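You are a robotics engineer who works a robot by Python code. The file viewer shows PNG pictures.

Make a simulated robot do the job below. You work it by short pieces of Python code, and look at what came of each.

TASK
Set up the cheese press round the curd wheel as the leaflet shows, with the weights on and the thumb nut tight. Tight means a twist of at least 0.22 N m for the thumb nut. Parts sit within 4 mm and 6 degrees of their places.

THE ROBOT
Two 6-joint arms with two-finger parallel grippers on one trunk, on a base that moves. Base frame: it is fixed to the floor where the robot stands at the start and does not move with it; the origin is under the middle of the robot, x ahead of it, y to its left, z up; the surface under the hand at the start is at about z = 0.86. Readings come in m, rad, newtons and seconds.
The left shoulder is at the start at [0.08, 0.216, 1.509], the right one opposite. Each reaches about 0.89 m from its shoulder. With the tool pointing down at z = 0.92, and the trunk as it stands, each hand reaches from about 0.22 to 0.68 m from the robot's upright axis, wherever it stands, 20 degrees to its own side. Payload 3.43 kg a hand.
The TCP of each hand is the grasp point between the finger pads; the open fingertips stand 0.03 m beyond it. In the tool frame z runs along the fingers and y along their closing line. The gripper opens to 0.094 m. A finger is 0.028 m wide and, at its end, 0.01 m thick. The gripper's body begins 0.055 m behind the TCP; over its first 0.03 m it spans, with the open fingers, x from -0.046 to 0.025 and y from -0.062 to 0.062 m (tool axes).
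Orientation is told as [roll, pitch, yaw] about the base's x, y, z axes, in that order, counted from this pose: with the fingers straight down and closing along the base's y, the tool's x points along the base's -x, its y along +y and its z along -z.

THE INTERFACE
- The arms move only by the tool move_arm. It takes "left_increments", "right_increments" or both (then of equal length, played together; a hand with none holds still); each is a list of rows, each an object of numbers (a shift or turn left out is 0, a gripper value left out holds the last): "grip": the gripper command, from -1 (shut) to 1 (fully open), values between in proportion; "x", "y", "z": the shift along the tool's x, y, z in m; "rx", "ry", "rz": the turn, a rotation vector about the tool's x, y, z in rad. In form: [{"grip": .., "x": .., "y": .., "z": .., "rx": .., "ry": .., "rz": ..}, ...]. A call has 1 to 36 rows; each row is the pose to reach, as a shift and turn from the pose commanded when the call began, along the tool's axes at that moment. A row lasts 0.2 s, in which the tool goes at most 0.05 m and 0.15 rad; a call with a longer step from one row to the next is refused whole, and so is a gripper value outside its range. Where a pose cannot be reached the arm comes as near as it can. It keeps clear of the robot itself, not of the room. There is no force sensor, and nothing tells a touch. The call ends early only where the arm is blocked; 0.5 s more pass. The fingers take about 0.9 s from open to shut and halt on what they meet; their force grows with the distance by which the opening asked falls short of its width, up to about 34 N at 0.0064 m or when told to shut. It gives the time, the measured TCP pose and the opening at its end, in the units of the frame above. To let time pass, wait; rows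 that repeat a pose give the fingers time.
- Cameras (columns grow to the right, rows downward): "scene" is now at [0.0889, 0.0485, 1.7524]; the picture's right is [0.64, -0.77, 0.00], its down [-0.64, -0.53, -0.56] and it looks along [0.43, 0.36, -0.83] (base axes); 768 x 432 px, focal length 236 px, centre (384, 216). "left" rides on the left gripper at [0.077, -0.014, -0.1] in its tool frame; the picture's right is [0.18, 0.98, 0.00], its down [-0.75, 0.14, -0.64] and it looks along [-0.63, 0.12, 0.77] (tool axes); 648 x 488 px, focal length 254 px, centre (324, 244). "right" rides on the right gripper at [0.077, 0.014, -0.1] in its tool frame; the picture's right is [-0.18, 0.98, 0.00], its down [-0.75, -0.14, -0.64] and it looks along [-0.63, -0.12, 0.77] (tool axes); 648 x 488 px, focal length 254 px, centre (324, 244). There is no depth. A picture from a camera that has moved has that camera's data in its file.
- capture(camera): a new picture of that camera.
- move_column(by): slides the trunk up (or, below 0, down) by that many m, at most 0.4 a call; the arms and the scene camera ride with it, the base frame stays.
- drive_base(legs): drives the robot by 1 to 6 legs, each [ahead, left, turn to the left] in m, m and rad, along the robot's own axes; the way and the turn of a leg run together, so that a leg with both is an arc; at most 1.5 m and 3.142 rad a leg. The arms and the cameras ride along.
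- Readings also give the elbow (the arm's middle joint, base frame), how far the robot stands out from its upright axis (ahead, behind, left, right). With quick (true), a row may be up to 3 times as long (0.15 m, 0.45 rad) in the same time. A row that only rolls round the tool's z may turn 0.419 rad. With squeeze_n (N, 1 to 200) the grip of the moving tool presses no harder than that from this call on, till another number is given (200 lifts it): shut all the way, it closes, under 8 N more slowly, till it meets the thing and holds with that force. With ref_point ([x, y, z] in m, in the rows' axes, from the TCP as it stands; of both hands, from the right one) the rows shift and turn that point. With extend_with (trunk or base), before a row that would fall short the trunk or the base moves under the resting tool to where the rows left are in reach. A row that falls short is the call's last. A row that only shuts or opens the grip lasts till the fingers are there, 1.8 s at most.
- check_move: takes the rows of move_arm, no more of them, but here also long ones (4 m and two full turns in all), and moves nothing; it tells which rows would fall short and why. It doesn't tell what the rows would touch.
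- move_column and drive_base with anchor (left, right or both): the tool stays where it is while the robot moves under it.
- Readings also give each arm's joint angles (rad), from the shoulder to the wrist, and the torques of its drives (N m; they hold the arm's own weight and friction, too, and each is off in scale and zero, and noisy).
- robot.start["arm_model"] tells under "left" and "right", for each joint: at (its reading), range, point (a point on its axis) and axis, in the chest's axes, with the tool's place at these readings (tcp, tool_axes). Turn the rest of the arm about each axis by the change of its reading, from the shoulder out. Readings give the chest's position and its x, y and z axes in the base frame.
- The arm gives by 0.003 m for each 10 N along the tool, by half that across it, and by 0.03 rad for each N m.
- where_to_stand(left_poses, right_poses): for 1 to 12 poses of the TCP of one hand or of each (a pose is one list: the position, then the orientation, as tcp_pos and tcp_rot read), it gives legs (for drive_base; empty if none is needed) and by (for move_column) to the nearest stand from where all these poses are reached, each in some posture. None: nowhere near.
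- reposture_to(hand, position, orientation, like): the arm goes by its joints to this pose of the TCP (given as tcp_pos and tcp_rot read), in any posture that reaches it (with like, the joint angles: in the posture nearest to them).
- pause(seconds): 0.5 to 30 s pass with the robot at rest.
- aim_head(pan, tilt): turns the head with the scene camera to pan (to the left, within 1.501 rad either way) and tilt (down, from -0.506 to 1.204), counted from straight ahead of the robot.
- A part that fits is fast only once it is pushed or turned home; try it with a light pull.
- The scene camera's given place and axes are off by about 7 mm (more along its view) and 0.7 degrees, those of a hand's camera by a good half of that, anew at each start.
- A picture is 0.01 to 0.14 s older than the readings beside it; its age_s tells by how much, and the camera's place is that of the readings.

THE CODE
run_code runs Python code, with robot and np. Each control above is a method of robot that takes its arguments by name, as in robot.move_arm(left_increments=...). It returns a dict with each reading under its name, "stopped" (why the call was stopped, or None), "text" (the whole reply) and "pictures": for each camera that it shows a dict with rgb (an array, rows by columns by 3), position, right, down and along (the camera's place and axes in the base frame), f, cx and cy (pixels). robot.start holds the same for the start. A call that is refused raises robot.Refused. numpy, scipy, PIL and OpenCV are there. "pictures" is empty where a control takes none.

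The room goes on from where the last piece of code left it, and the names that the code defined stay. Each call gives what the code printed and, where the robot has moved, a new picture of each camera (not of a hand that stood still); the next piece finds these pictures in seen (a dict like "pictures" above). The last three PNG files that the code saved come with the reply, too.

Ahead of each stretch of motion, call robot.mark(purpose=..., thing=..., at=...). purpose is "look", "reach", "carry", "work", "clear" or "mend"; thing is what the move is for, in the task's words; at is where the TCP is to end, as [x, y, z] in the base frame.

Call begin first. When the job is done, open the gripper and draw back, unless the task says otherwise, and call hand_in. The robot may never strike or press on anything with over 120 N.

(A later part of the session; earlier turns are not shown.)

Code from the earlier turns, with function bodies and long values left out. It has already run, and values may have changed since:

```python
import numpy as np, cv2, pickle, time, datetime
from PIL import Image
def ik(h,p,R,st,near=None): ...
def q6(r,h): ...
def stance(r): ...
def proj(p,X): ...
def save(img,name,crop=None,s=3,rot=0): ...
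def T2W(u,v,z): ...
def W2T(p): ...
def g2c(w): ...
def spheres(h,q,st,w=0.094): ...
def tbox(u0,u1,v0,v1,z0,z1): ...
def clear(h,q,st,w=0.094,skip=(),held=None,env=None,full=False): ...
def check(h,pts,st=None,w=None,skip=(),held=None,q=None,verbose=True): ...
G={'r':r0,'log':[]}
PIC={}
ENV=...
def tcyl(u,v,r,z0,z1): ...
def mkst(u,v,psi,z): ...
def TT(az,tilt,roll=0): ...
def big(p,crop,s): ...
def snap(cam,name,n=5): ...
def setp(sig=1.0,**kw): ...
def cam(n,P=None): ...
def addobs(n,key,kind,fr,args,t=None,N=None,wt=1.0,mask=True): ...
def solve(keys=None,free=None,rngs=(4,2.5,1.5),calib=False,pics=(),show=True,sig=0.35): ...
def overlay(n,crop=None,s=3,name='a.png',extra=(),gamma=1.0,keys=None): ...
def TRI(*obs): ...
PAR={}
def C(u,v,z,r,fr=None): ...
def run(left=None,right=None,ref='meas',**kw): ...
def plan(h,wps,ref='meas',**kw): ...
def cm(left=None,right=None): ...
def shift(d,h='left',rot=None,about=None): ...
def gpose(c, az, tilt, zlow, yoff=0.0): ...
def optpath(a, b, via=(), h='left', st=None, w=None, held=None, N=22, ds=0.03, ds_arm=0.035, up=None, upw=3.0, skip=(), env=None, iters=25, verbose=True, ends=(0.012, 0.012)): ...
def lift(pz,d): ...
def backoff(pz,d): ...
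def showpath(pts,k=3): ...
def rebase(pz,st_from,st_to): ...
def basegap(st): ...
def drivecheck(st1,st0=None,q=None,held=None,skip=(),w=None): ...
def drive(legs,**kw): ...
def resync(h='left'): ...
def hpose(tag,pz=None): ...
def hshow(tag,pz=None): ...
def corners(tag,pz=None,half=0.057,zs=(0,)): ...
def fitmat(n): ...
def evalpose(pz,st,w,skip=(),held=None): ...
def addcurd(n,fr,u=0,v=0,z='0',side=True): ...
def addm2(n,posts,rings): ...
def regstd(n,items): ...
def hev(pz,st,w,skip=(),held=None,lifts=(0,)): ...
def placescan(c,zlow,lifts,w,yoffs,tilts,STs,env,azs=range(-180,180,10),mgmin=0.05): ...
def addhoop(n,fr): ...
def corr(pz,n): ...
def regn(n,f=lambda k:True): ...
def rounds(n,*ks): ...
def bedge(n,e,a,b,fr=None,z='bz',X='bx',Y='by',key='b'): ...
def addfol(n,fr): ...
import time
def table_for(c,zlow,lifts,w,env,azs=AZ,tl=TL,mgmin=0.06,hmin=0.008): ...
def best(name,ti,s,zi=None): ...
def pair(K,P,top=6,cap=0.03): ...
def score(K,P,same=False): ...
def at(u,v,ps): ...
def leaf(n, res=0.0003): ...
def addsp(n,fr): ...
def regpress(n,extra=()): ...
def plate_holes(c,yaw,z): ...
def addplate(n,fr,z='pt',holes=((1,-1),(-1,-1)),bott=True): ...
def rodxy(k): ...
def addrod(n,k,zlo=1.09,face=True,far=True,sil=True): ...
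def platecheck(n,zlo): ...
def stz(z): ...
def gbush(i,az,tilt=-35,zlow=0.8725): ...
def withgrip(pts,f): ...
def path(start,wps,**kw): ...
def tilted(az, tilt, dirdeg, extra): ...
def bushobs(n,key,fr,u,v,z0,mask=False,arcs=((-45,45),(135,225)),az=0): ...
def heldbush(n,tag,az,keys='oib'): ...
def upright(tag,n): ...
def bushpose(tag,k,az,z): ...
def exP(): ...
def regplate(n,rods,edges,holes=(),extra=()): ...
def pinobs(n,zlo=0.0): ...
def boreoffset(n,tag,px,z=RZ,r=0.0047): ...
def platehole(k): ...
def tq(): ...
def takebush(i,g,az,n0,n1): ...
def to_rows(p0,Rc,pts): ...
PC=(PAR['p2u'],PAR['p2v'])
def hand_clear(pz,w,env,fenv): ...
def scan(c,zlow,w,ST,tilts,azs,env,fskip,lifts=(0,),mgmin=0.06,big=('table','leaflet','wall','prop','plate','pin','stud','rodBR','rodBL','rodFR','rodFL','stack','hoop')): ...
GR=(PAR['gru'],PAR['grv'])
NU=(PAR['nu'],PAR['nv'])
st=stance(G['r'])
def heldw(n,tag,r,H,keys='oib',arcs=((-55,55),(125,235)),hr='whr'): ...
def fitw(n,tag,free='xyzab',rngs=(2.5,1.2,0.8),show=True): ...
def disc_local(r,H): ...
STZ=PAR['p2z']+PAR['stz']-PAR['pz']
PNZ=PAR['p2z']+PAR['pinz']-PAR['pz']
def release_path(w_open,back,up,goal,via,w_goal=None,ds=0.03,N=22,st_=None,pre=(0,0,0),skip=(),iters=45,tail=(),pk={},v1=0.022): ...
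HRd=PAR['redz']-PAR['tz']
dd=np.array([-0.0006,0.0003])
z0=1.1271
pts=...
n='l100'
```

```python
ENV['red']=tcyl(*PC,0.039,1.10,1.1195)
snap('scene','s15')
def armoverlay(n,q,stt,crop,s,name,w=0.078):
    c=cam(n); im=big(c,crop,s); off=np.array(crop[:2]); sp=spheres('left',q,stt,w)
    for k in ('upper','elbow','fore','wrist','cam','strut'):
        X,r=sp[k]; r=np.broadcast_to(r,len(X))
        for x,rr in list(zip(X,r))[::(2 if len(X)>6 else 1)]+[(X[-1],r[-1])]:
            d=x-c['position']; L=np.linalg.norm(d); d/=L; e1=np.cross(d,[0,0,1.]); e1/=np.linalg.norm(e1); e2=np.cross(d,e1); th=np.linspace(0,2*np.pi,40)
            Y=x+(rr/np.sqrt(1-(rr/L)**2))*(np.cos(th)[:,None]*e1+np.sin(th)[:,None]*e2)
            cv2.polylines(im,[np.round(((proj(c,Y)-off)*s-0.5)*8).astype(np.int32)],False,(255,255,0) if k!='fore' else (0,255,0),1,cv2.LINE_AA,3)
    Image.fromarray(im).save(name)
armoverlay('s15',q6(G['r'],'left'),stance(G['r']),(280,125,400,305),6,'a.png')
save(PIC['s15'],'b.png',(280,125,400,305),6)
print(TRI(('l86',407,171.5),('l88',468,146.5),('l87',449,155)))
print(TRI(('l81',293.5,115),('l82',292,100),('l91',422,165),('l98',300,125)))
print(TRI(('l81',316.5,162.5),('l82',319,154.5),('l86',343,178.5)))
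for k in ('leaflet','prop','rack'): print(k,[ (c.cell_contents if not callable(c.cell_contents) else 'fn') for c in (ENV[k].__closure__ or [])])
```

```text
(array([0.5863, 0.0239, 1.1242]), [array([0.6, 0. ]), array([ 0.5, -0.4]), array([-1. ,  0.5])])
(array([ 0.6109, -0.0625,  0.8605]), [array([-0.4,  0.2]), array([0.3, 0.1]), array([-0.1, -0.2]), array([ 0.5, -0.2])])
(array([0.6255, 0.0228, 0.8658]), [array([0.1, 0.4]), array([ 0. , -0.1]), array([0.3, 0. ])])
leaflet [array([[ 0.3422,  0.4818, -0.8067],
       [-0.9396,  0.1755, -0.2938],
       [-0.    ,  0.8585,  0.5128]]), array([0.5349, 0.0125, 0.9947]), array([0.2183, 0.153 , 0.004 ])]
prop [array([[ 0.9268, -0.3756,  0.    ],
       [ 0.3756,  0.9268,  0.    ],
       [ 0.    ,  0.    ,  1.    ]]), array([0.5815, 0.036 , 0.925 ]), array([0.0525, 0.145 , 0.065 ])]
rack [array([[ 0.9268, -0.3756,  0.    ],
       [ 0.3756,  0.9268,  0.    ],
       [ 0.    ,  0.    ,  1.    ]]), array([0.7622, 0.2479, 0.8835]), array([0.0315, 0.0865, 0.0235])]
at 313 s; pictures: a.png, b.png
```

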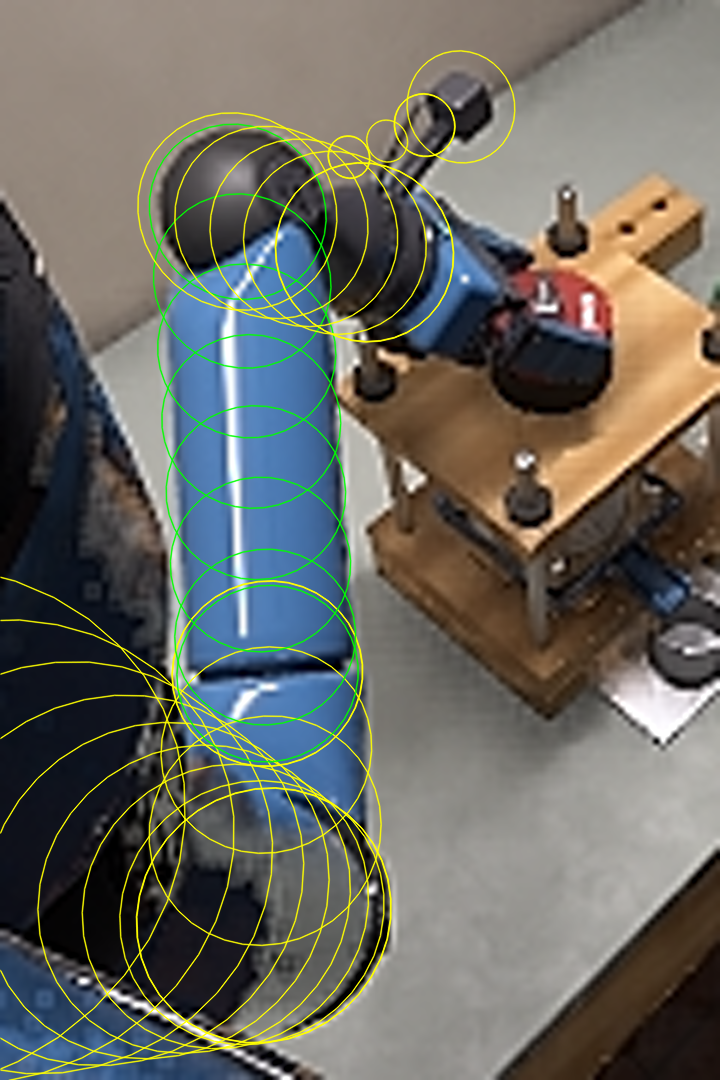

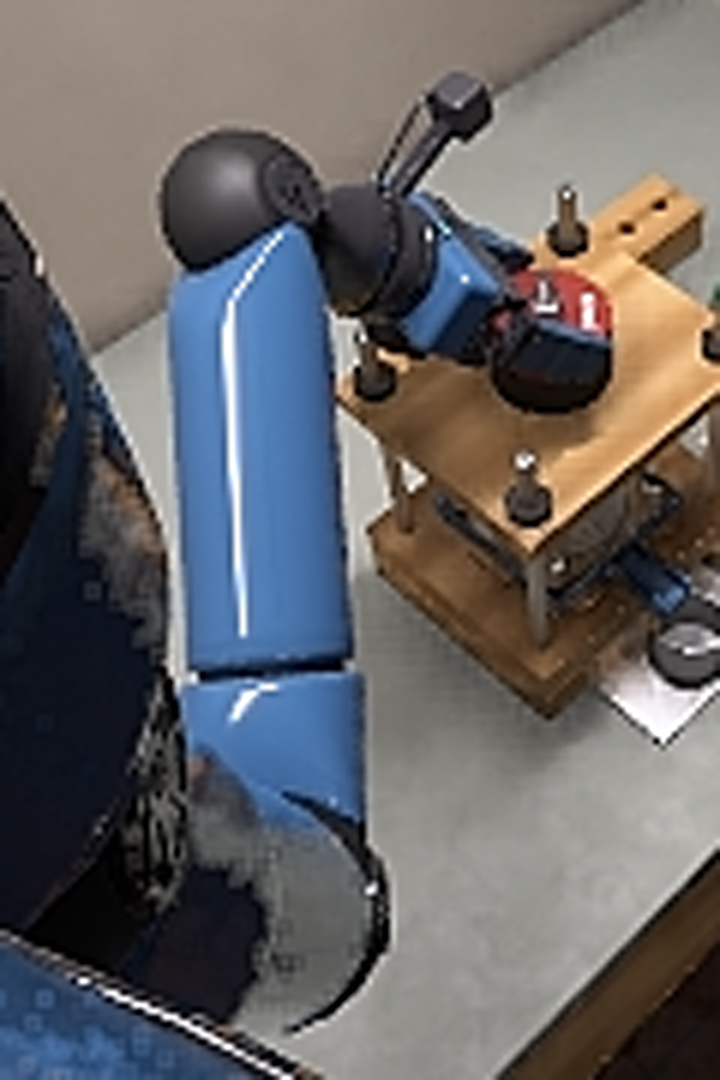

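```python
ENV['foot']=tbox(0.44,0.627,-0.41,0.024,0.86,0.867)
def wedge():
    # gusset behind the leaflet, as a prism
    def f(X):
        T=W2T(X); d1=((T[...,0]-0.614)*0.84+(T[...,2]-0.866)*0.54); d2=np.abs(T[...,1]+0.19)-0.135
        return np.maximum(np.maximum(d1,d2),np.maximum(0.47-T[...,0],T[...,2]-1.03))
    return f
print(TRI(('l91',492,177),('l98',347,52),('l99',361,14),('l100',371,-0.0)) if False else TRI(('l91',491.5,174),('l98',347,52),('l99',361,14)))
ENV['prop2']=wedge()
from scipy.optimize import minimize
def room(c,x,w,zlow,skip,full=False):
    u,v,z,az,t=x; s=mkst(u,v,np.radians(-85.4),z); pz=gpose(c,az,t,zlow); q,m=ik('left',*pz,s)
    if q is None: return -0.1+m*0.1
    L=clear('left',q,s,w,skip=skip,full=True)
    if full: return round(m,2),q.round(2),basegap(s),L[:4]
    return min(L[0][0],(m-0.08)*0.3+0.02,(basegap(s)-0.022)*1+0.03,(1.5075-z)+0.03)
SK=('table','mat','curd','post0','post1','post2','post3','tripod','spacer','cup','spout','stand','tray','cleats','hoop')
from scipy.optimize import differential_evolution
t0=time.time()
for name,c,w,sk,starts in (('green',GR,0.074,('green',),[(0.13,0.24,1.507,10,-28),(0.14,0.32,1.507,30,-28),(0.13,0.36,1.48,30,-20),(0.14,0.16,1.507,-20,-32)]),('nut',NU,0.056,('nut','green'),[(0.13,0.32,1.507,-20,-28),(0.07,0.32,1.507,0,-20),(0.14,0.4,1.507,0,-24)])):
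    for x0 in starts:
        sc=np.array([0.02,0.03,0.01,8,3])
        f=lambda y:-room(c,np.minimum(np.array(x0)+y*sc,[0.145,9,1.507,999,99]),w,0.8625,SK+sk)
        r=minimize(f,np.zeros(5),method='Nelder-Mead',options=dict(maxfev=350,initial_simplex=np.vstack([np.zeros(5),-np.eye(5)])))
        x=np.minimum(np.array(x0)+r.x*sc,[0.145,9,1.507,999,99]); print(name,x.round(3),room(c,x,w,0.8625,SK+sk,True))
print(time.time()-t0)
```

```text
(array([0.5852, 0.0194, 1.1189]), [array([-0.2,  1.3]), array([ 0.3, -0.2]), array([-1.2, -0.4])])
green [  0.134   0.235   1.507   0.863 -27.197] (np.float64(0.07), array([ 0.92,  0.65,  0.5 ,  0.25, -1.56,  0.53]), np.float64(0.037), [(0.0165, 'body', 'rack'), (0.0165, 'elbow', 'leaflet'), (0.0185, 'fore', 'leaflet'), (0.0321, 'fing', 'nut')])
green [  0.131   0.316   1.498  31.356 -27.039] (np.float64(0.07), array([ 0.86,  0.66,  0.5 ,  0.44, -1.38,  1.05]), np.float64(0.029), [(0.0167, 'body', 'rack'), (0.0167, 'elbow', 'leaflet'), (0.0182, 'fore', 'leaflet'), (0.0189, 'fing', 'rack')])
green [  0.143   0.365   1.476  30.137 -23.47 ] (np.float64(0.08), array([ 0.75,  0.71,  0.52,  0.4 , -1.38,  1.16]), np.float64(0.012), [(0.0198, 'fore', 'leaflet'), (0.0198, 'fore', 'rodBR'), (0.0202, 'elbow', 'leaflet'), (0.0207, 'body', 'rack')])
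green [  0.125   0.17    1.507 -25.716 -29.721] (np.float64(0.06), array([ 0.95,  0.65,  0.49,  0.04, -1.65,  0.08]), np.float64(0.046), [(0.0135, 'body', 'rack'), (0.0139, 'elbow', 'leaflet'), (0.0159, 'fore', 'leaflet'), (0.02, 'fing', 'rack')])
nut [  0.13    0.334   1.505 -20.054 -26.73 ] (np.float64(0.09), array([ 0.84,  0.63,  0.54,  0.13, -1.62,  0.28]), np.float64(0.027), [(0.0176, 'body', 'rack'), (0.0177, 'fore', 'rodBR'), (0.0178, 'fing', 'foot'), (0.0181, 'elbow', 'rodFR')])
nut [  0.065   0.315   1.507  -3.484 -19.484] (np.float64(0.06), array([ 0.96,  0.68,  0.47,  0.15, -1.47,  0.43]), np.float64(0.093), [(0.0126, 'elbow', 'rodFR'), (0.0133, 'fore', 'leaflet'), (0.0135, 'fore', 'rodFR'), (0.0181, 'fore', 'rodBR')])
nut [  0.145   0.386   1.507 -24.266 -20.931] (np.float64(0.09), array([ 0.72,  0.65,  0.54,  0.12, -1.53,  0.32]), np.float64(0.008), [(0.0152, 'fing', 'foot'), (0.0153, 'fore', 'rodBR'), (0.018, 'elbow', 'rodFR'), (0.02, 'fore', 'rodFR')])
4.2350428104400635
at 313 s; pictures: none, as the robot has not moved
```

```python
L=[(round(r['t'],1),round(q6(r,'left')[2],2),r['chest position'][2]) for r in G['log'] if 'left_joint angles' in r]
print([ (L[i-1],L[i]) for i in range(1,len(L)) if L[i][1]<0.62])
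print('green place, tilt -27: best az range per stand')
ZG=1.119
for u in (0.13,0.08,0.03,-0.02,-0.07,-0.12):
    row=[]
    for v in (0.33,0.40,0.47,0.54,0.61,0.68):
        s=mkst(u,v,np.radians(-85.4),1.507); ok=[]
        for az in range(40,200,5):
            pz=gpose(PC,az,-27,ZG+0.003); q,m=ik('left',*pz,s); q2,m2=ik('left',*lift(pz,0.06),s)
            if q is not None and q2 is not None and q2[5]>0 and min(m,m2)>0.07: ok.append(az)
        row.append('%d..%d'%(ok[0],ok[-1]) if ok else '   -   ')
    print(u,row)
print('vertical tool at nut, J6 at TCP z 1.19 / J4 at 1.16')
for u in (0.13,0.08,0.03,-0.02,-0.07,-0.12,-0.17):
    row=[]
    for v in (0.33,0.40,0.47,0.54,0.61,0.68,0.75,0.82):
        s=mkst(u,v,np.radians(-85.4),1.507); q,m=ik('left',T2W(*PC,1.19),TT(-40,0),s); q2,m=ik('left',T2W(*PC,1.16),TT(-40,0),s)
        row.append('%.2f/%.2f'%(q[4],q2[2]) if q is not None and q2 is not None else '    -     ')
    print(u,row)
```

```text
[((59.2, np.float64(1.4), 1.5091), (61.0, np.float64(0.53), 1.5074)), ((61.0, np.float64(0.53), 1.5074), (62.9, np.float64(0.52), 1.3943)), ((62.9, np.float64(0.52), 1.3943), (65.0, np.float64(0.51), 1.3943)), ((65.0, np.float64(0.51), 1.3943), (66.9, np.float64(0.52), 1.5064)), ((81.5, np.float64(0.79), 1.5064), (82.8, np.float64(0.54), 1.506)), ((82.8, np.float64(0.54), 1.506), (85.2, np.float64(0.55), 1.3597)), ((85.2, np.float64(0.55), 1.3597), (86.2, np.float64(0.51), 1.3596)), ((86.2, np.float64(0.51), 1.3596), (88.5, np.float64(0.52), 1.5082)), ((88.5, np.float64(0.52), 1.5082), (91.0, np.float64(0.52), 1.508)), ((98.0, np.float64(1.82), 1.5081), (103.0, np.float64(0.58), 1.508)), ((103.0, np.float64(0.58), 1.508), (104.9, np.float64(0.58), 1.3951)), ((104.9, np.float64(0.58), 1.3951), (106.4, np.float64(0.51), 1.395)),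 ((106.4, np.float64(0.51), 1.395), (108.3, np.float64(0.5), 1.5087)), ((116.4, np.float64(1.77), 1.5085), (121.1, np.float64(0.57), 1.5085)), ((121.1, np.float64(0.57), 1.5085), (122.4, np.float64(0.57), 1.446)), ((122.4, np.float64(0.57), 1.446), (124.2, np.float64(0.58), 1.446)), ((124.2, np.float64(0.58), 1.446), (125.5, np.float64(0.57), 1.5078)), ((154.2, np.float64(1.3), 1.5091), (158.0, np.float64(0.47), 1.5084)), ((158.0, np.float64(0.47), 1.5084), (159.6, np.float64(0.48), 1.5084)), ((168.0, np.float64(2.15), 1.5099), (173.2, np.float64(0.61), 1.508)), ((173.2, np.float64(0.61), 1.508), (176.9, np.float64(0.61), 1.5089)), ((176.9, np.float64(0.61), 1.5089), (179.0, np.float64(0.61), 1.3805)), ((179.0, np.float64(0.61), 1.3805), (181.0, np.float64(0.6), 1.3805)), ((181.0, np.float64(0.6), 1.3805), (183.1, np.float64(0.61), 1.5062)), ((223.5, np.float64(0.62), 1.5061), (226.2, np.float64(0.61), 1.3201)), ((226.2, np.float64(0.61), 1.3201), (228.4, np.float64(0.6), 1.3201))]
green place, tilt -27: best az range per stand
0.13 ['   -   ', '   -   ', '   -   ', '   -   ', '   -   ', '105..105']
0.08 ['   -   ', '   -   ', '   -   ', '   -   ', '   -   ', '90..110']
0.03 ['   -   ', '   -   ', '   -   ', '   -   ', '115..120', '75..115']
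-0.02 ['   -   ', '   -   ', '   -   ', '130..130', '95..125', '55..120']
-0.07 ['   -   ', '   -   ', '130..140', '105..130', '75..125', '50..120']
-0.12 ['145..155', '130..145', '105..140', '80..135', '55..130', '75..125']
vertical tool at nut, J6 at TCP z 1.19 / J4 at 1.16
0.13 ['-2.55/2.38', '-2.52/2.29', '-2.47/2.16', '-2.40/1.99', '-2.31/1.78', '-2.20/1.53', '-2.05/1.21', '-1.82/0.72']
0.08 ['-2.50/2.23', '-2.47/2.15', '-2.42/2.02', '-2.35/1.86', '-2.26/1.65', '-2.14/1.39', '-1.97/1.05', '    -     ']
0.03 ['-2.44/2.07', '-2.41/1.99', '-2.35/1.87', '-2.28/1.71', '-2.19/1.50', '-2.06/1.23', '-1.86/0.82', '    -     ']
-0.02 ['-2.37/1.90', '-2.33/1.82', '-2.28/1.70', '-2.20/1.53', '-2.10/1.31', '-1.95/1.01', '-1.67/0.32', '    -     ']
-0.07 ['-2.28/1.70', '-2.24/1.63', '-2.19/1.50', '-2.10/1.33', '-1.99/1.08', '-1.80/0.67', '    -     ', '    -     ']
-0.12 ['-2.18/1.49', '-2.14/1.40', '-2.08/1.27', '-1.98/1.07', '-1.83/0.74', '    -     ', '    -     ', '    -     ']
-0.17 ['-2.06/1.23', '-2.01/1.13', '-1.93/0.96', '-1.80/0.68', '    -     ', '    -     ', '    -     ', '    -     ']
at 313 s; pictures: none, as the robot has not moved
```

```python
snap('right','r20'); c=cam('r20')
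im=(255*(PIC['r20']['rgb']/255.)**0.55).astype(np.uint8)
def drawfloor(n,im,s=1):
    c=cam(n); im=cv2.resize(im,None,fx=s,fy=s,interpolation=cv2.INTER_CUBIC)
    for u in np.arange(-1.4,0.61,0.2):
        for v in np.arange(-1.4,1.61,0.2):
            X=T2W(u,v,0)
            if (X-c['position'])@c['along']>0.1:
                p=proj(c,X)*s
                if 0<p[0]<im.shape[1] and 0<p[1]<im.shape[0]:
                    cv2.circle(im,(int(p[0]),int(p[1])),2,(0,255,0),-1); cv2.putText(im,'%.1f,%.1f'%(u,v),(int(p[0])+3,int(p[1])),0,0.35,(255,255,0),1)
    return im
Image.fromarray(drawfloor('r20',im,2)).save('a.png')
im=(255*(PIC['l100']['rgb']/255.)**0.55).astype(np.uint8); Image.fromarray(drawfloor('l100',im,2)).save('b.png')
print([k for k in PIC if k[0] in 'sr'])
```

```text
['s0', 'r0', 'r1', 's1', 's2', 'r2', 's3', 'r3', 'r4', 'r5', 'r6', 'r7', 'r8', 'r9', 'r10', 's4', 's4g', 's5', 'r11', 's6', 's7', 's8', 's9', 's10', 's11', 's12', 's13', 's14', 's15', 'r20']
at 313 s; pictures: a.png, b.png
```

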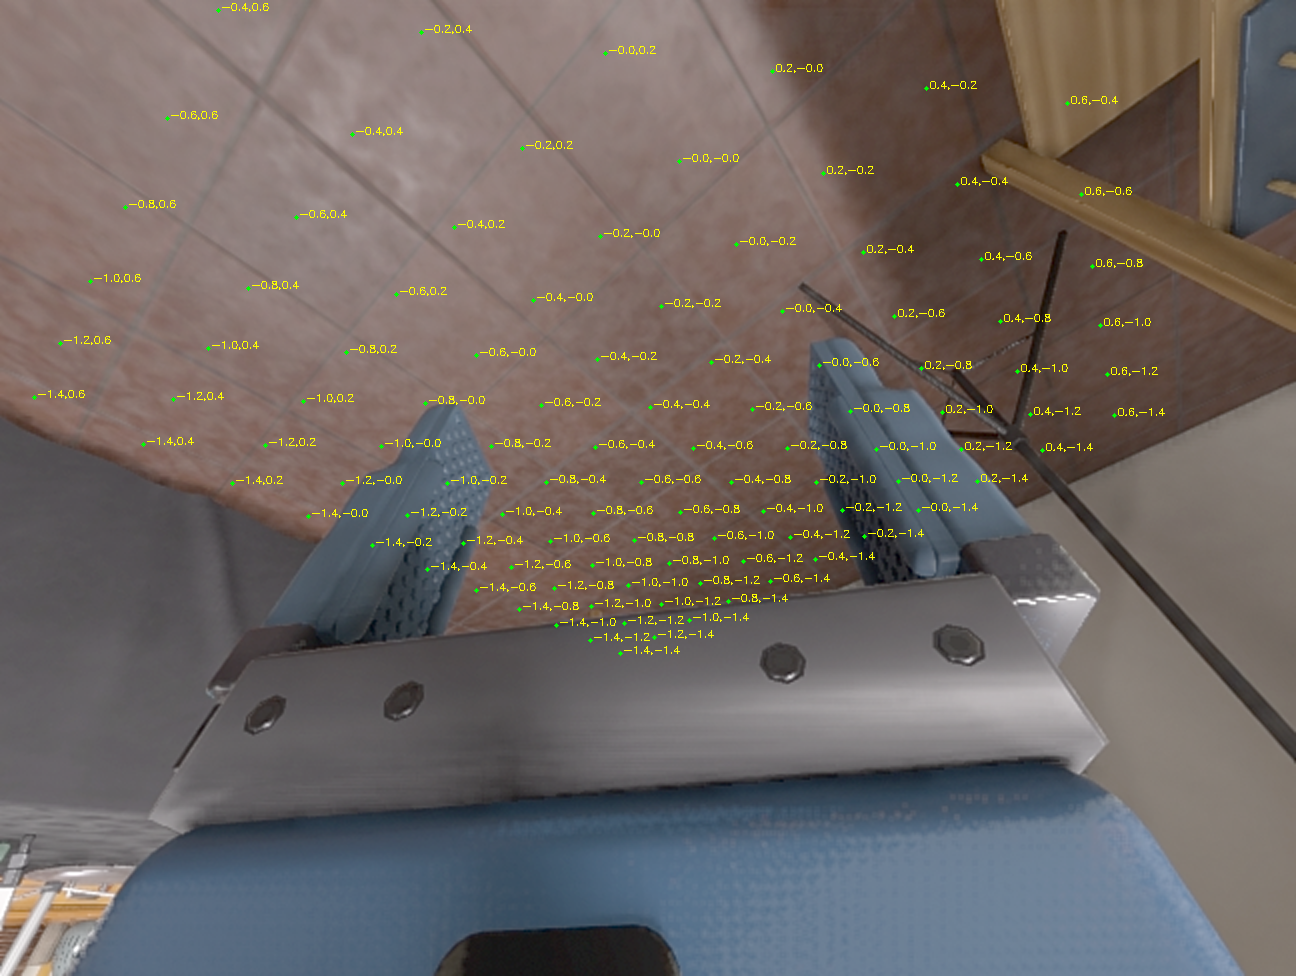

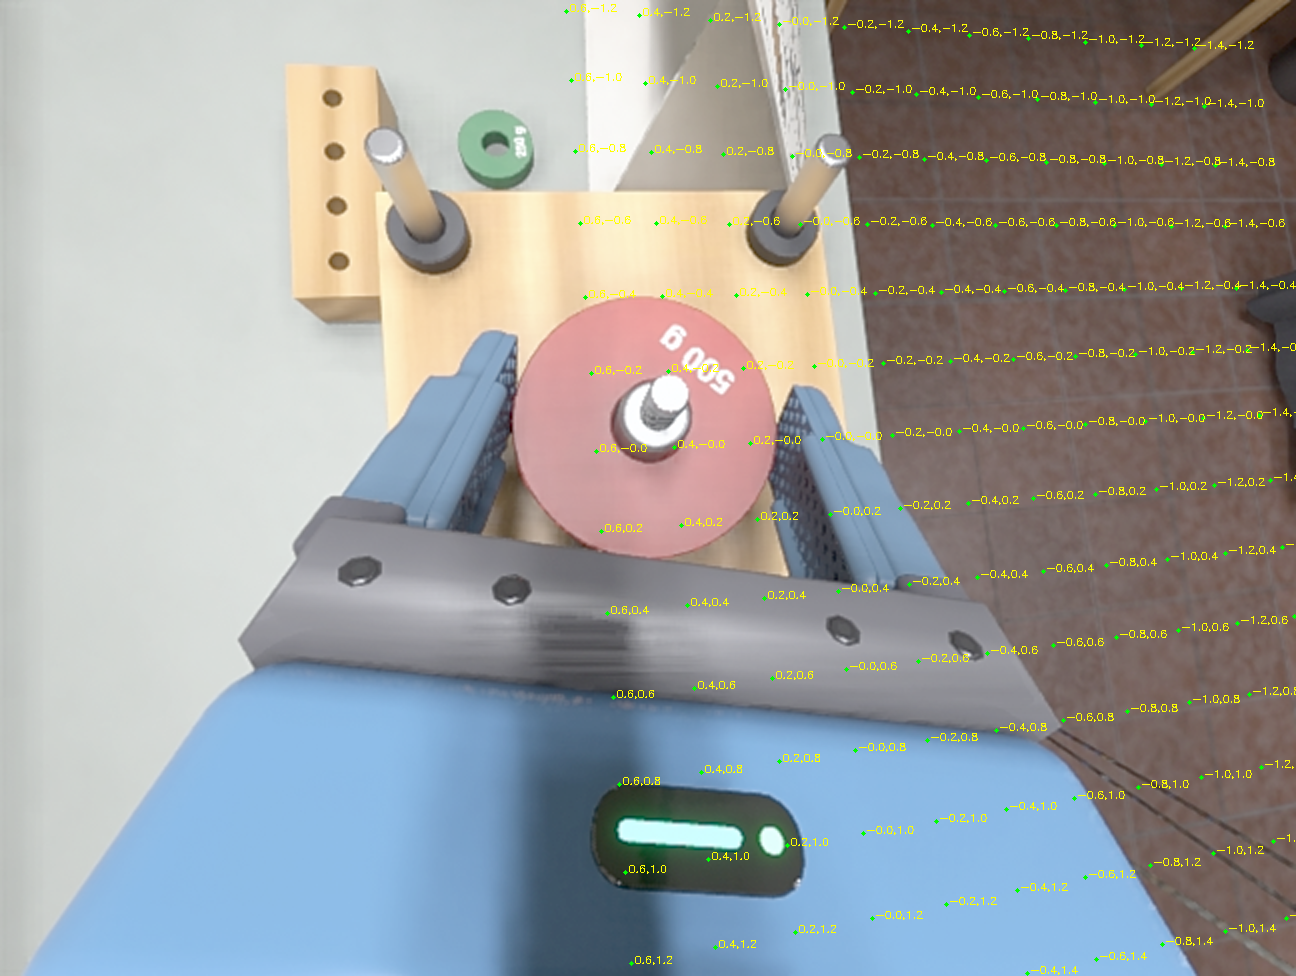

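```python
def bestgrasp(c,s,w,zlow,skip,x0):
    def f(y):
        pz=gpose(c,y[0],y[1],zlow); q,m=ik('left',*pz,s)
        if q is None: return 0.1-m*0.1
        return -min(clear('left',q,s,w,skip=skip)[0],(m-0.07)*0.3+0.02)
    r=minimize(f,x0,method='Nelder-Mead',options=dict(maxfev=120,initial_simplex=np.array([x0,np.add(x0,[5,0]),np.add(x0,[0,2])])))
    pz=gpose(c,*r.x,zlow); q,m=ik('left',*pz,s); return r.x,round(m,3),q.round(2),clear('left',q,s,w,skip=skip,full=True)[:4]
for u,v in ((0.131,0.316),(0.124,0.30),(0.124,0.31),(0.118,0.30),(0.118,0.28),(0.11,0.28),(0.124,0.28),(0.131,0.29)):
    for z in (1.507,1.495):
        s=mkst(u,v,np.radians(-85.4),z); x,m,q,L=bestgrasp(GR,s,0.074,0.863,SK+('green',),[28,-27]); print(u,v,z,x.round(1),m,q[2],L[:3],basegap(s))
sG=mkst(0.124,0.29,np.radians(-85.4),1.507)
a0=shift([0,0,0.002]); a1=(a0[0]-a0[1][:,2]*0.03+[0,0,0.055],a0[1]); q1=ik('left',*a1,st)
print(q1); drivecheck(sG,q=q1[0],w=0.094)
```

```text
0.131 0.316 1.507 [ 33.  -25.7] 0.067 0.5 [(0.0187, 'body', 'rack'), (0.0187, 'fore', 'leaflet'), (0.0189, 'elbow', 'leaflet')] 0.028
0.131 0.316 1.495 [ 29.3 -27.3] 0.063 0.49 [(0.0169, 'body', 'rack'), (0.017, 'elbow', 'leaflet'), (0.019, 'fore', 'leaflet')] 0.028
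0.124 0.3 1.507 [ 32.7 -27.2] 0.06 0.48 [(0.0168, 'elbow', 'leaflet'), (0.017, 'body', 'rack'), (0.0178, 'fore', 'leaflet')] 0.038
0.124 0.3 1.495 [ 28.9 -28.6] 0.054 0.47 [(0.0153, 'body', 'rack'), (0.0153, 'elbow', 'leaflet'), (0.0173, 'fore', 'leaflet')] 0.038
0.124 0.31 1.507 [ 35.3 -26.5] 0.062 0.49 [(0.0178, 'body', 'rack'), (0.0178, 'fing', 'rack'), (0.0178, 'fore', 'leaflet')] 0.037
0.124 0.31 1.495 [ 31.3 -27.9] 0.057 0.48 [(0.0162, 'body', 'rack'), (0.0162, 'elbow', 'leaflet'), (0.0182, 'fore', 'leaflet')] 0.037
0.118 0.3 1.507 [ 35.8 -27.3] 0.058 0.48 [(0.0165, 'elbow', 'leaflet'), (0.0165, 'fore', 'leaflet'), (0.0168, 'body', 'rack')] 0.044
0.118 0.3 1.495 [ 32.3 -28.9] 0.053 0.47 [(0.0149, 'body', 'rack'), (0.0149, 'elbow', 'leaflet'), (0.0169, 'fore', 'leaflet')] 0.044
0.118 0.28 1.507 [ 29.8 -28. ] 0.052 0.46 [(0.0144, 'elbow', 'leaflet'), (0.0161, 'body', 'rack'), (0.0164, 'fore', 'leaflet')] 0.049
0.118 0.28 1.495 [ 27.4 -30. ] 0.048 0.46 [(0.0134, 'elbow', 'leaflet'), (0.0136, 'body', 'rack'), (0.0154, 'fore', 'leaflet')] 0.049
0.11 0.28 1.507 [ 33.5 -27.8] 0.049 0.46 [(0.0136, 'elbow', 'leaflet'), (0.0149, 'fore', 'leaflet'), (0.0163, 'body', 'rack')] 0.057
0.11 0.28 1.495 [ 32.7 -30.8] 0.046 0.45 [(0.0127, 'body', 'rack'), (0.0127, 'elbow', 'leaflet'), (0.0147, 'fore', 'leaflet')] 0.057
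0.124 0.28 1.507 [ 28.1 -28.6] 0.055 0.47 [(0.0152, 'elbow', 'leaflet'), (0.0153, 'body', 'rack'), (0.0172, 'fore', 'leaflet')] 0.043
0.124 0.28 1.495 [ 23.9 -29.6] 0.051 0.46 [(0.0141, 'body', 'rack'), (0.0142, 'elbow', 'leaflet'), (0.0162, 'fore', 'leaflet')] 0.043
0.131 0.29 1.507 [ 26.1 -27.6] 0.059 0.48 [(0.0165, 'body', 'rack'), (0.0165, 'elbow', 'leaflet'), (0.0185, 'fore', 'leaflet')] 0.034
0.131 0.29 1.495 [ 21.5 -28.5] 0.055 0.47 [(0.0154, 'body', 'rack'), (0.0154, 'elbow', 'leaflet'), (0.0174, 'fore', 'leaflet')] 0.034
(array([ 0.8427,  0.2759,  2.0386,  0.7257, -1.835 ,  2.3873]), np.float64(0.17211080673339607))
leg [ 0.355 -0.034  0.   ] left (0.0409, 'elbow', 'rodFL', np.float64(0.58)) right (0.352, 'fing', 'table') base 0.018
at 313 s; pictures: none, as the robot has not moved
```

```python
sG=mkst(0.125,0.318,np.radians(-85.4),1.507)
x,m,q,L=bestgrasp(GR,sG,0.074,0.863,SK+('green',),[33,-26]); print(x,m,q,L)
gG=gpose(GR,*x,0.863); hG=lift(backoff(gG,0.012),0.024)
a1=(a0[0]-a0[1][:,2]*0.025+[0,0,0.06],a0[1]); q1=ik('left',*a1,st)[0]; drivecheck(sG,q=q1,w=0.094)
s_=rebase(a1,st,sG); print(W2T(s_[0]))
wp=optpath(s_,hG,via=[(T2W(0.69,-0.11,1.15),TT(65,-25)),(T2W(0.70,-0.11,1.03),TT(45,-15))],w=0.078,ds=0.03,st=sG,iters=45)
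P=path(s_,wp,blend=0.015); check('left',P,st=sG,q=q1,w=0.078); showpath(P,2)
check('left',path(hG,[gG+(None,0.008)]),st=sG,q=ik('left',*hG,sG)[0],w=0.074,skip=('table',))
```

```text
[ 36.2679 -25.5069] 0.063 [ 0.86  0.66  0.49  0.44 -1.32  1.12] [(0.018, 'fing', 'rack'), (0.018, 'fore', 'leaflet'), (0.0189, 'body', 'rack'), (0.0193, 'elbow', 'leaflet')]
leg [ 0.327 -0.031  0.   ] left (0.0412, 'elbow', 'rodFL', np.float64(0.62)) right (0.352, 'fing', 'table') base 0.018
[ 0.6282 -0.1263  1.2126]
optpath it 4 cost 1.85 len 0.31
left rows 12 joint margin (0.079, 4, array([ 0.7925,  0.422 ,  1.6732,  0.4378, -1.9277,  1.9103])) max dq (0.21, 8) 
  clear [(0.0152, 'elbow', 'rodFR', 11), (0.0178, 'fore', 'leaflet', 11), (0.0191, 'elbow', 'leaflet', 11), (0.0196, 'fore', 'rodFR', 11), (0.0259, 'fore', 'rodBR', 11)]
    [ 0.633 -0.127  1.206] lean  43 toward -103, cam side -104
    [ 0.655 -0.128  1.178] lean  35 toward -107, cam side -113
    [ 0.678 -0.128  1.132] lean  25 toward -113, cam side -122
    [ 0.7   -0.118  1.076] lean  18 toward -135, cam side -131
    [ 0.714 -0.103  1.002] lean  25 toward -152, cam side -139
    [ 0.708 -0.103  0.943] lean  26 toward -147, cam side -143
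    [ 0.705 -0.104  0.931] lean  26 toward -144, cam side -144
left rows 5 joint margin (0.063, 4, array([ 0.8603,  0.6613,  0.4911,  0.4374, -1.3206,  1.1171])) max dq (0.08, 4) 
  clear [(0.008, 'fing', 'green', 3), (0.016, 'elbow', 'rodFR', 0), (0.016, 'fore', 'leaflet', 2), (0.0175, 'elbow', 'leaflet', 2), (0.018, 'fing', 'rack', 4)]
at 313 s; pictures: none, as the robot has not moved
```

```python
P=path(a0,[a1+(None,0.025)],blend=0.01)
pts=[(a0[0],a0[1],None),(a0[0],a0[1],1.0)]+[(p,R,1.0) for p,R,g in P]
check('left',pts,w=0.094); cm(pts)
robot.mark(purpose='clear',thing='red 500 g weight',at=[float(x) for x in a1[0]])
run(left=pts)
leg,c1,bg=drivecheck(sG,w=0.094); assert c1>0.03 and bg>0.016
n='l101'; snap('left',n); save(PIC[n],'a.png',(150,60,500,320),3)
robot.mark(purpose='reach',thing='green 250 g weight',at=[float(x) for x in gG[0]])
drive([leg]); resync()
n='l102'; snap('left',n); save(PIC[n],'b.png',None,2); snap('scene','s16'); save(PIC['s16'],'c.png',(200,100,440,340),4)
```

```text
left rows 6 joint margin (0.18, 5, array([ 0.8334,  0.2797,  2.0307,  0.7201, -1.8274,  2.3898])) max dq (0.06, 4) 
  clear [(0.0077, 'fing', 'red', 0), (0.0079, 'fing', 'black', 0), (0.0209, 'body', 'rodBL', 0), (0.0303, 'body', 'rodFL', 0), (0.0314, 'fing', 'plate', 0)]
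every row is in reach
left T [0.6334 0.2037 1.213 ] vs aim mm [0.9 2.1 0.4] vs cmd [0.9 2.1 0.4] rot mrad [-7.1 -3.4 -2.4] w 0.0938 chest z 1.507 t 315.5
leg [ 0.327 -0.031  0.   ] left (0.04, 'elbow', 'rodFL', np.float64(0.62)) right (0.3508, 'fing', 'table') base 0.017
stance [  0.1249   0.3194 -85.3273   1.5091] left T [ 0.6311 -0.1237  1.2131] vs cmd [ 3.   1.1 -1.6] [-6.2 -6.  -2. ] t 319.0
at 319 s; pictures: scene, right, left, a.png, b.png, c.png
```

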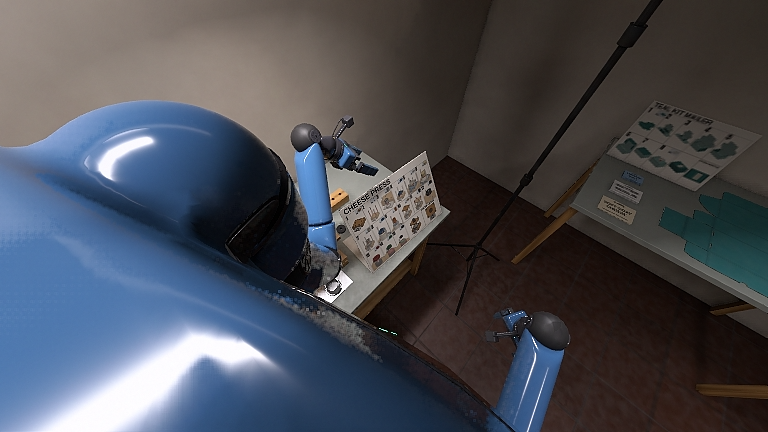

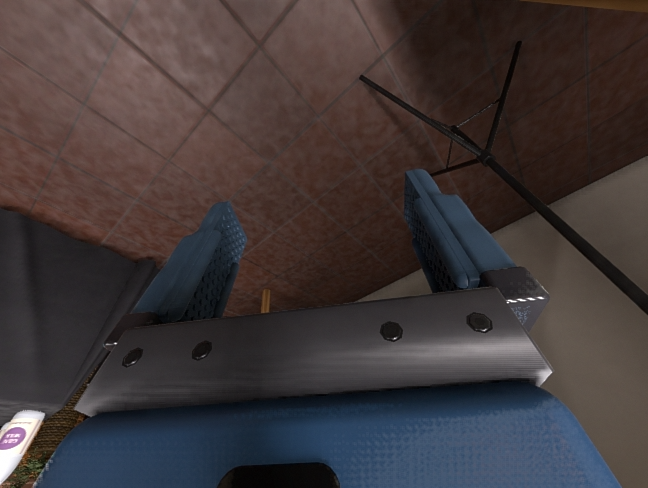

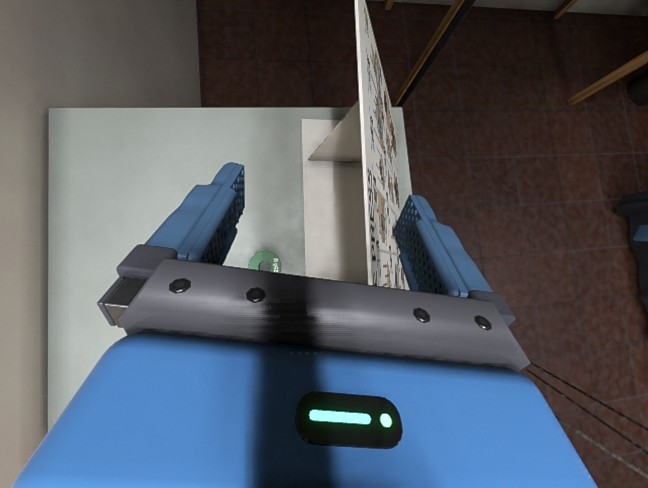

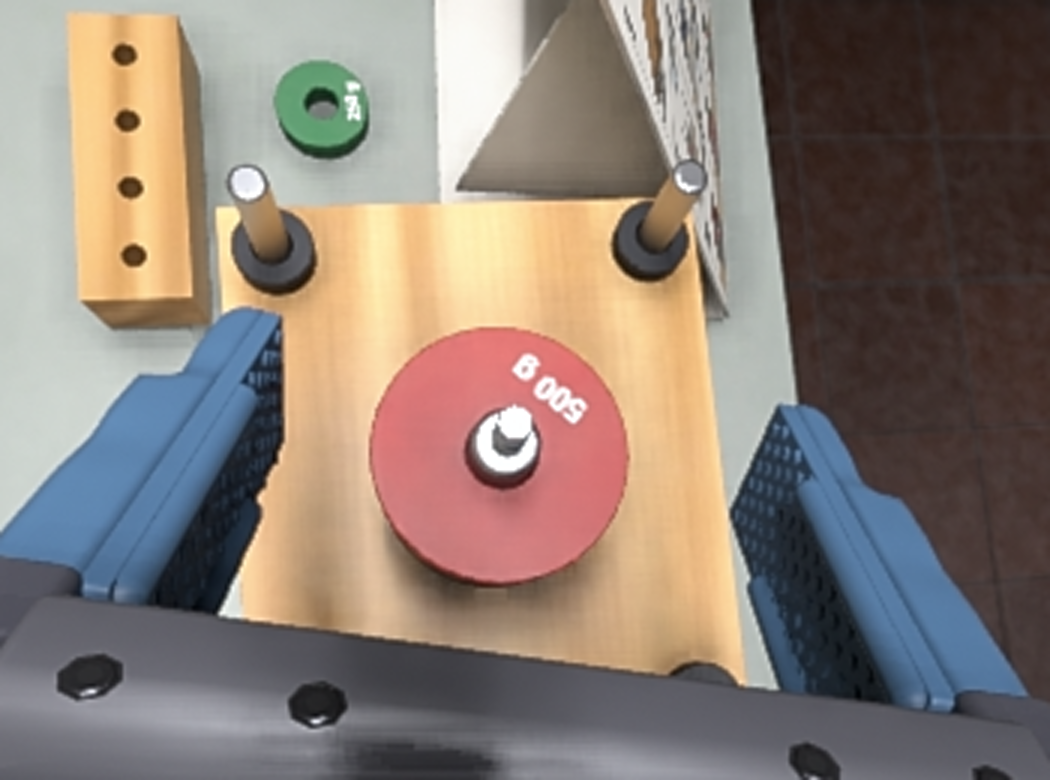

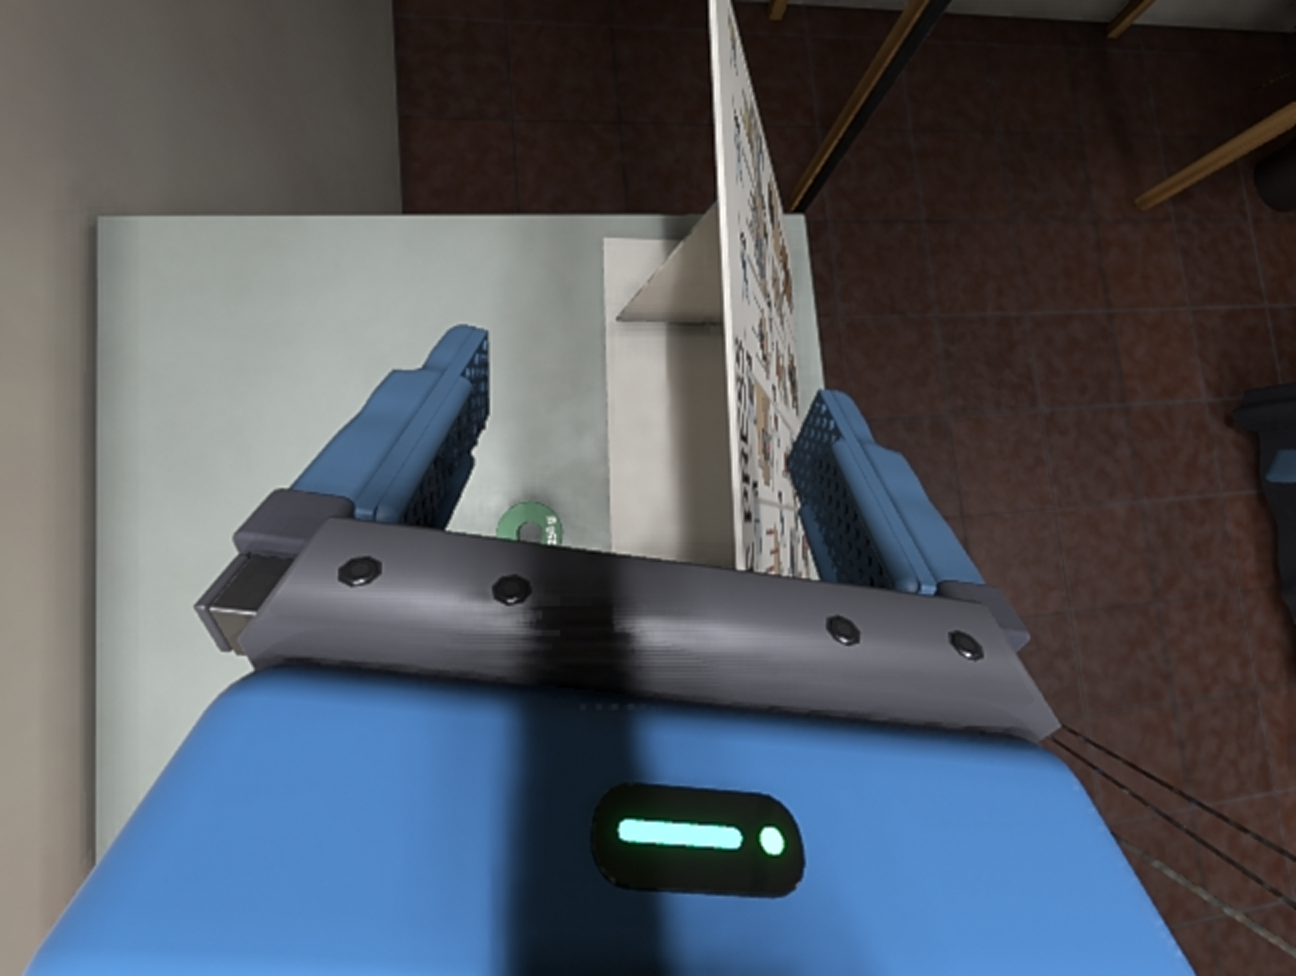

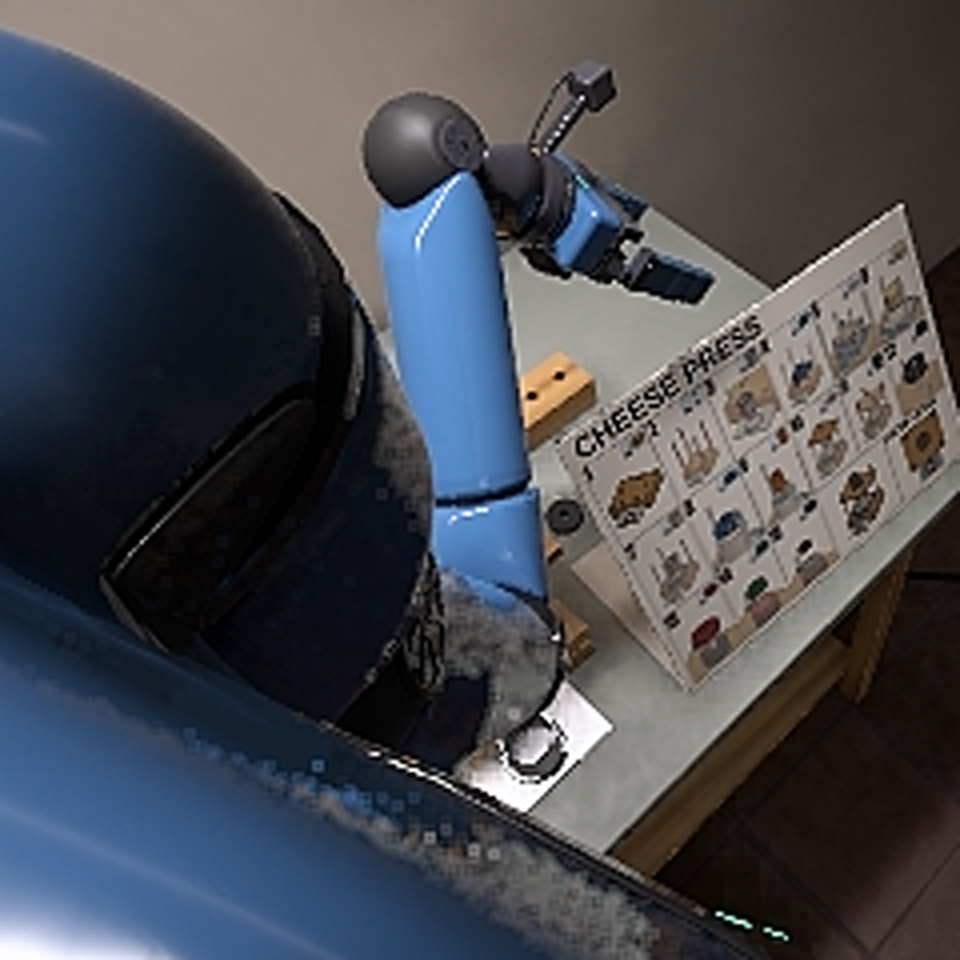

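```python
n='l101'; regplate(n,['BR','FR'],[('R',-0.05,0.05),('B',-0.09,-0.03),('F',-0.06,0.05)],extra=['gr']); regn(n)
setp(qu=(PC[0],0.002),qv=(PC[1],0.002),qz=(1.119,0.003)); addobs(n,'q','circ',None,('qu','qv','qz','redr'),N=40); solve(lambda k:k==(n,'q'),free=['qu','qv','qz'],rngs=(2,1.2,0.8))
n='l102'; overlay(n,(220,0,440,300),3,'a.png',gamma=0.7,extra=[C(*GR,PAR['grz'],PAR['grr']),('line',None,(0.587,0.024,1.125,0.572,-0.40,1.125))])
sG=stance(G['r']); sG[3]=1.508
x,m,q,L=bestgrasp(GR,sG,0.074,0.863,SK+('green',),[33,-26]); print(x,m,q,L)
gG=gpose(GR,*x,0.863); aG,tG=x
def besthover(c,s,w,zl,x0,skip):
    def mk(y): p,R=gpose(c,y[0],y[1],zl); return p+T2W(y[2],y[3],0)*0.002,R
    def f(y):
        pz=mk(y); q,m=ik('left',*pz,s)
        if q is None: return 0.1-m*0.1
        return -min(clear('left',q,s,w,skip=skip)[0],(m-0.07)*0.3+0.025)+2e-5*((y[0]-x0[0])**2+(y[1]-x0[1])**2)+1e-4*(y[2]**2+y[3]**2)
    y0=np.r_[x0,0,0]; r=minimize(f,y0,method='Nelder-Mead',options=dict(maxfev=250,initial_simplex=np.vstack([y0,y0+np.diag([4,-3,1,1])])))
    pz=mk(r.x); q,m=ik('left',*pz,s); print('hover',r.x.round(1),round(m,3),q.round(2),clear('left',q,s,w,skip=skip,full=True)[:4]); return pz
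hG=besthover(GR,sG,0.074,0.863+0.028,x,SK+('green',))
wp=optpath(G['cmd']['left'],hG,via=[(T2W(0.69,-0.11,1.15),TT(65,-25)),(T2W(0.70,-0.11,1.03),TT(45,-15))],w=0.078,ds=0.03,iters=45)
P=plan('left',wp,blend=0.015,vmax=0.034,acc=0.007); pts=[(p,R,g2c(0.074)) for p,R,g in P]; check('left',pts); showpath(pts,2); cm(pts)
check('left',path(hG,[gG+(None,0.008)]),st=sG,q=ik('left',*hG,sG)[0],w=0.074,skip=('table',))
```

```text
registered l101 148 edges, med 0.19 [0.9, -1.4, 1.0, 3.0, 1.0, -4.5] bad ['RBRa']
edges 40 median |res| px 0.18 bad: []
qu=0.6257(0.2)  qv=0.1714(0.2)  qz=1.1189(0.6)
[ 37.6965 -25.6966] 0.064 [ 0.86  0.66  0.49  0.45 -1.31  1.14] [(0.0174, 'fing', 'rack'), (0.0187, 'body', 'rack'), (0.0187, 'fore', 'leaflet'), (0.0204, 'elbow', 'leaflet')]
hover [ 29.7 -28.2   0.4   1.1] 0.09 [ 0.87  0.68  0.54  0.45 -1.45  1.03] [(0.0304, 'elbow', 'leaflet'), (0.0304, 'fing', 'rack'), (0.0304, 'fore', 'rodBR'), (0.0311, 'fore', 'leaflet')]
optpath it 10 cost 1.52 len 0.31
left rows 14 joint margin (0.081, 4, array([ 0.8177,  0.4039,  1.7052,  0.5091, -1.9261,  1.9915])) max dq (0.17, 9) 
  clear [(0.0185, 'fing', 'green', 13), (0.0304, 'fing', 'rack', 13), (0.031, 'fing', 'table', 13), (0.031, 'fore', 'rodBR', 13), (0.0312, 'elbow', 'leaflet', 12)]
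    [ 0.633 -0.124  1.209] lean  44 toward -103, cam side -103
    [ 0.648 -0.124  1.188] lean  38 toward -106, cam side -108
    [ 0.674 -0.123  1.141] lean  28 toward -114, cam side -118
    [ 0.693 -0.116  1.084] lean  21 toward -133, cam side -128
    [ 0.708 -0.108  1.021] lean  23 toward -149, cam side -139
    [ 0.708 -0.104  0.963] lean  27 toward -152, cam side -146
    [ 0.704 -0.105  0.931] lean  28 toward -151, cam side -150
    [ 0.703 -0.105  0.924] lean  28 toward -150, cam side -150
every row is in reach
left rows 6 joint margin (0.064, 5, array([ 0.859 ,  0.6585,  0.4917,  0.4455, -1.3103,  1.1366])) max dq (0.02, 5) 
  clear [(0.0077, 'fing', 'green', 3), (0.0174, 'fing', 'rack', 5), (0.0187, 'body', 'rack', 5), (0.0187, 'fore', 'leaflet', 5), (0.0204, 'elbow', 'leaflet', 5)]
at 319 s; pictures: scene, a.png
```

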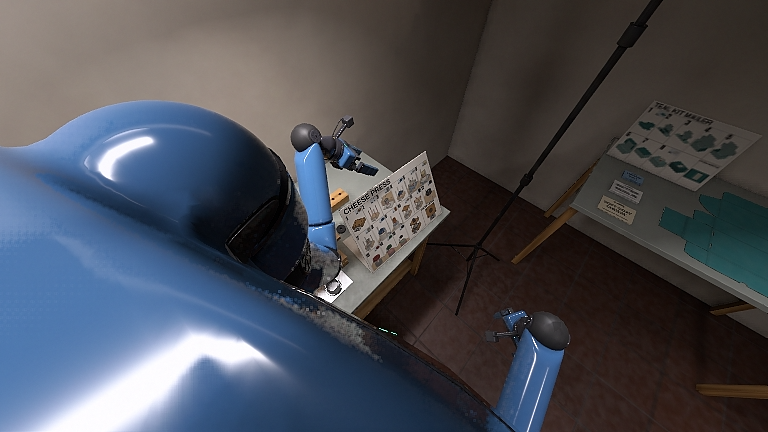

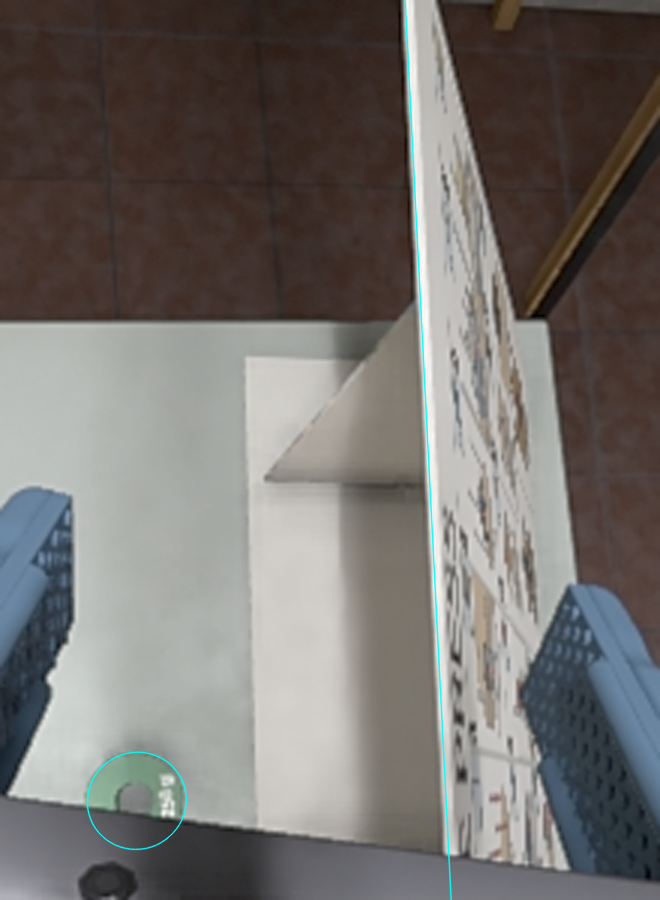

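```python
run(left=pts); print(q6(G['r'],'left'),clear('left',q6(G['r'],'left'),stance(G['r']),0.074,skip=SK,full=True)[:4])
n='l103'; snap('left',n); save(PIC[n],'b.png',None,2); snap('scene','s17'); save(PIC['s17'],'c.png',(260,140,400,280),7)
```

```text
left T [ 0.7033 -0.1051  0.9247] vs aim mm [ 0.7 -0.   0.6] vs cmd [ 0.7 -0.   0.6] rot mrad [ 0.2 -0.3 -4.9] w 0.0736 chest z 1.5075 t 322.2
[ 0.869  0.675  0.552  0.443 -1.459  1.031] [(0.0197, 'fing', 'green'), (0.0296, 'elbow', 'leaflet'), (0.0298, 'fing', 'rack'), (0.0308, 'fore', 'leaflet')]
at 322 s; pictures: scene, left, b.png, c.png
```

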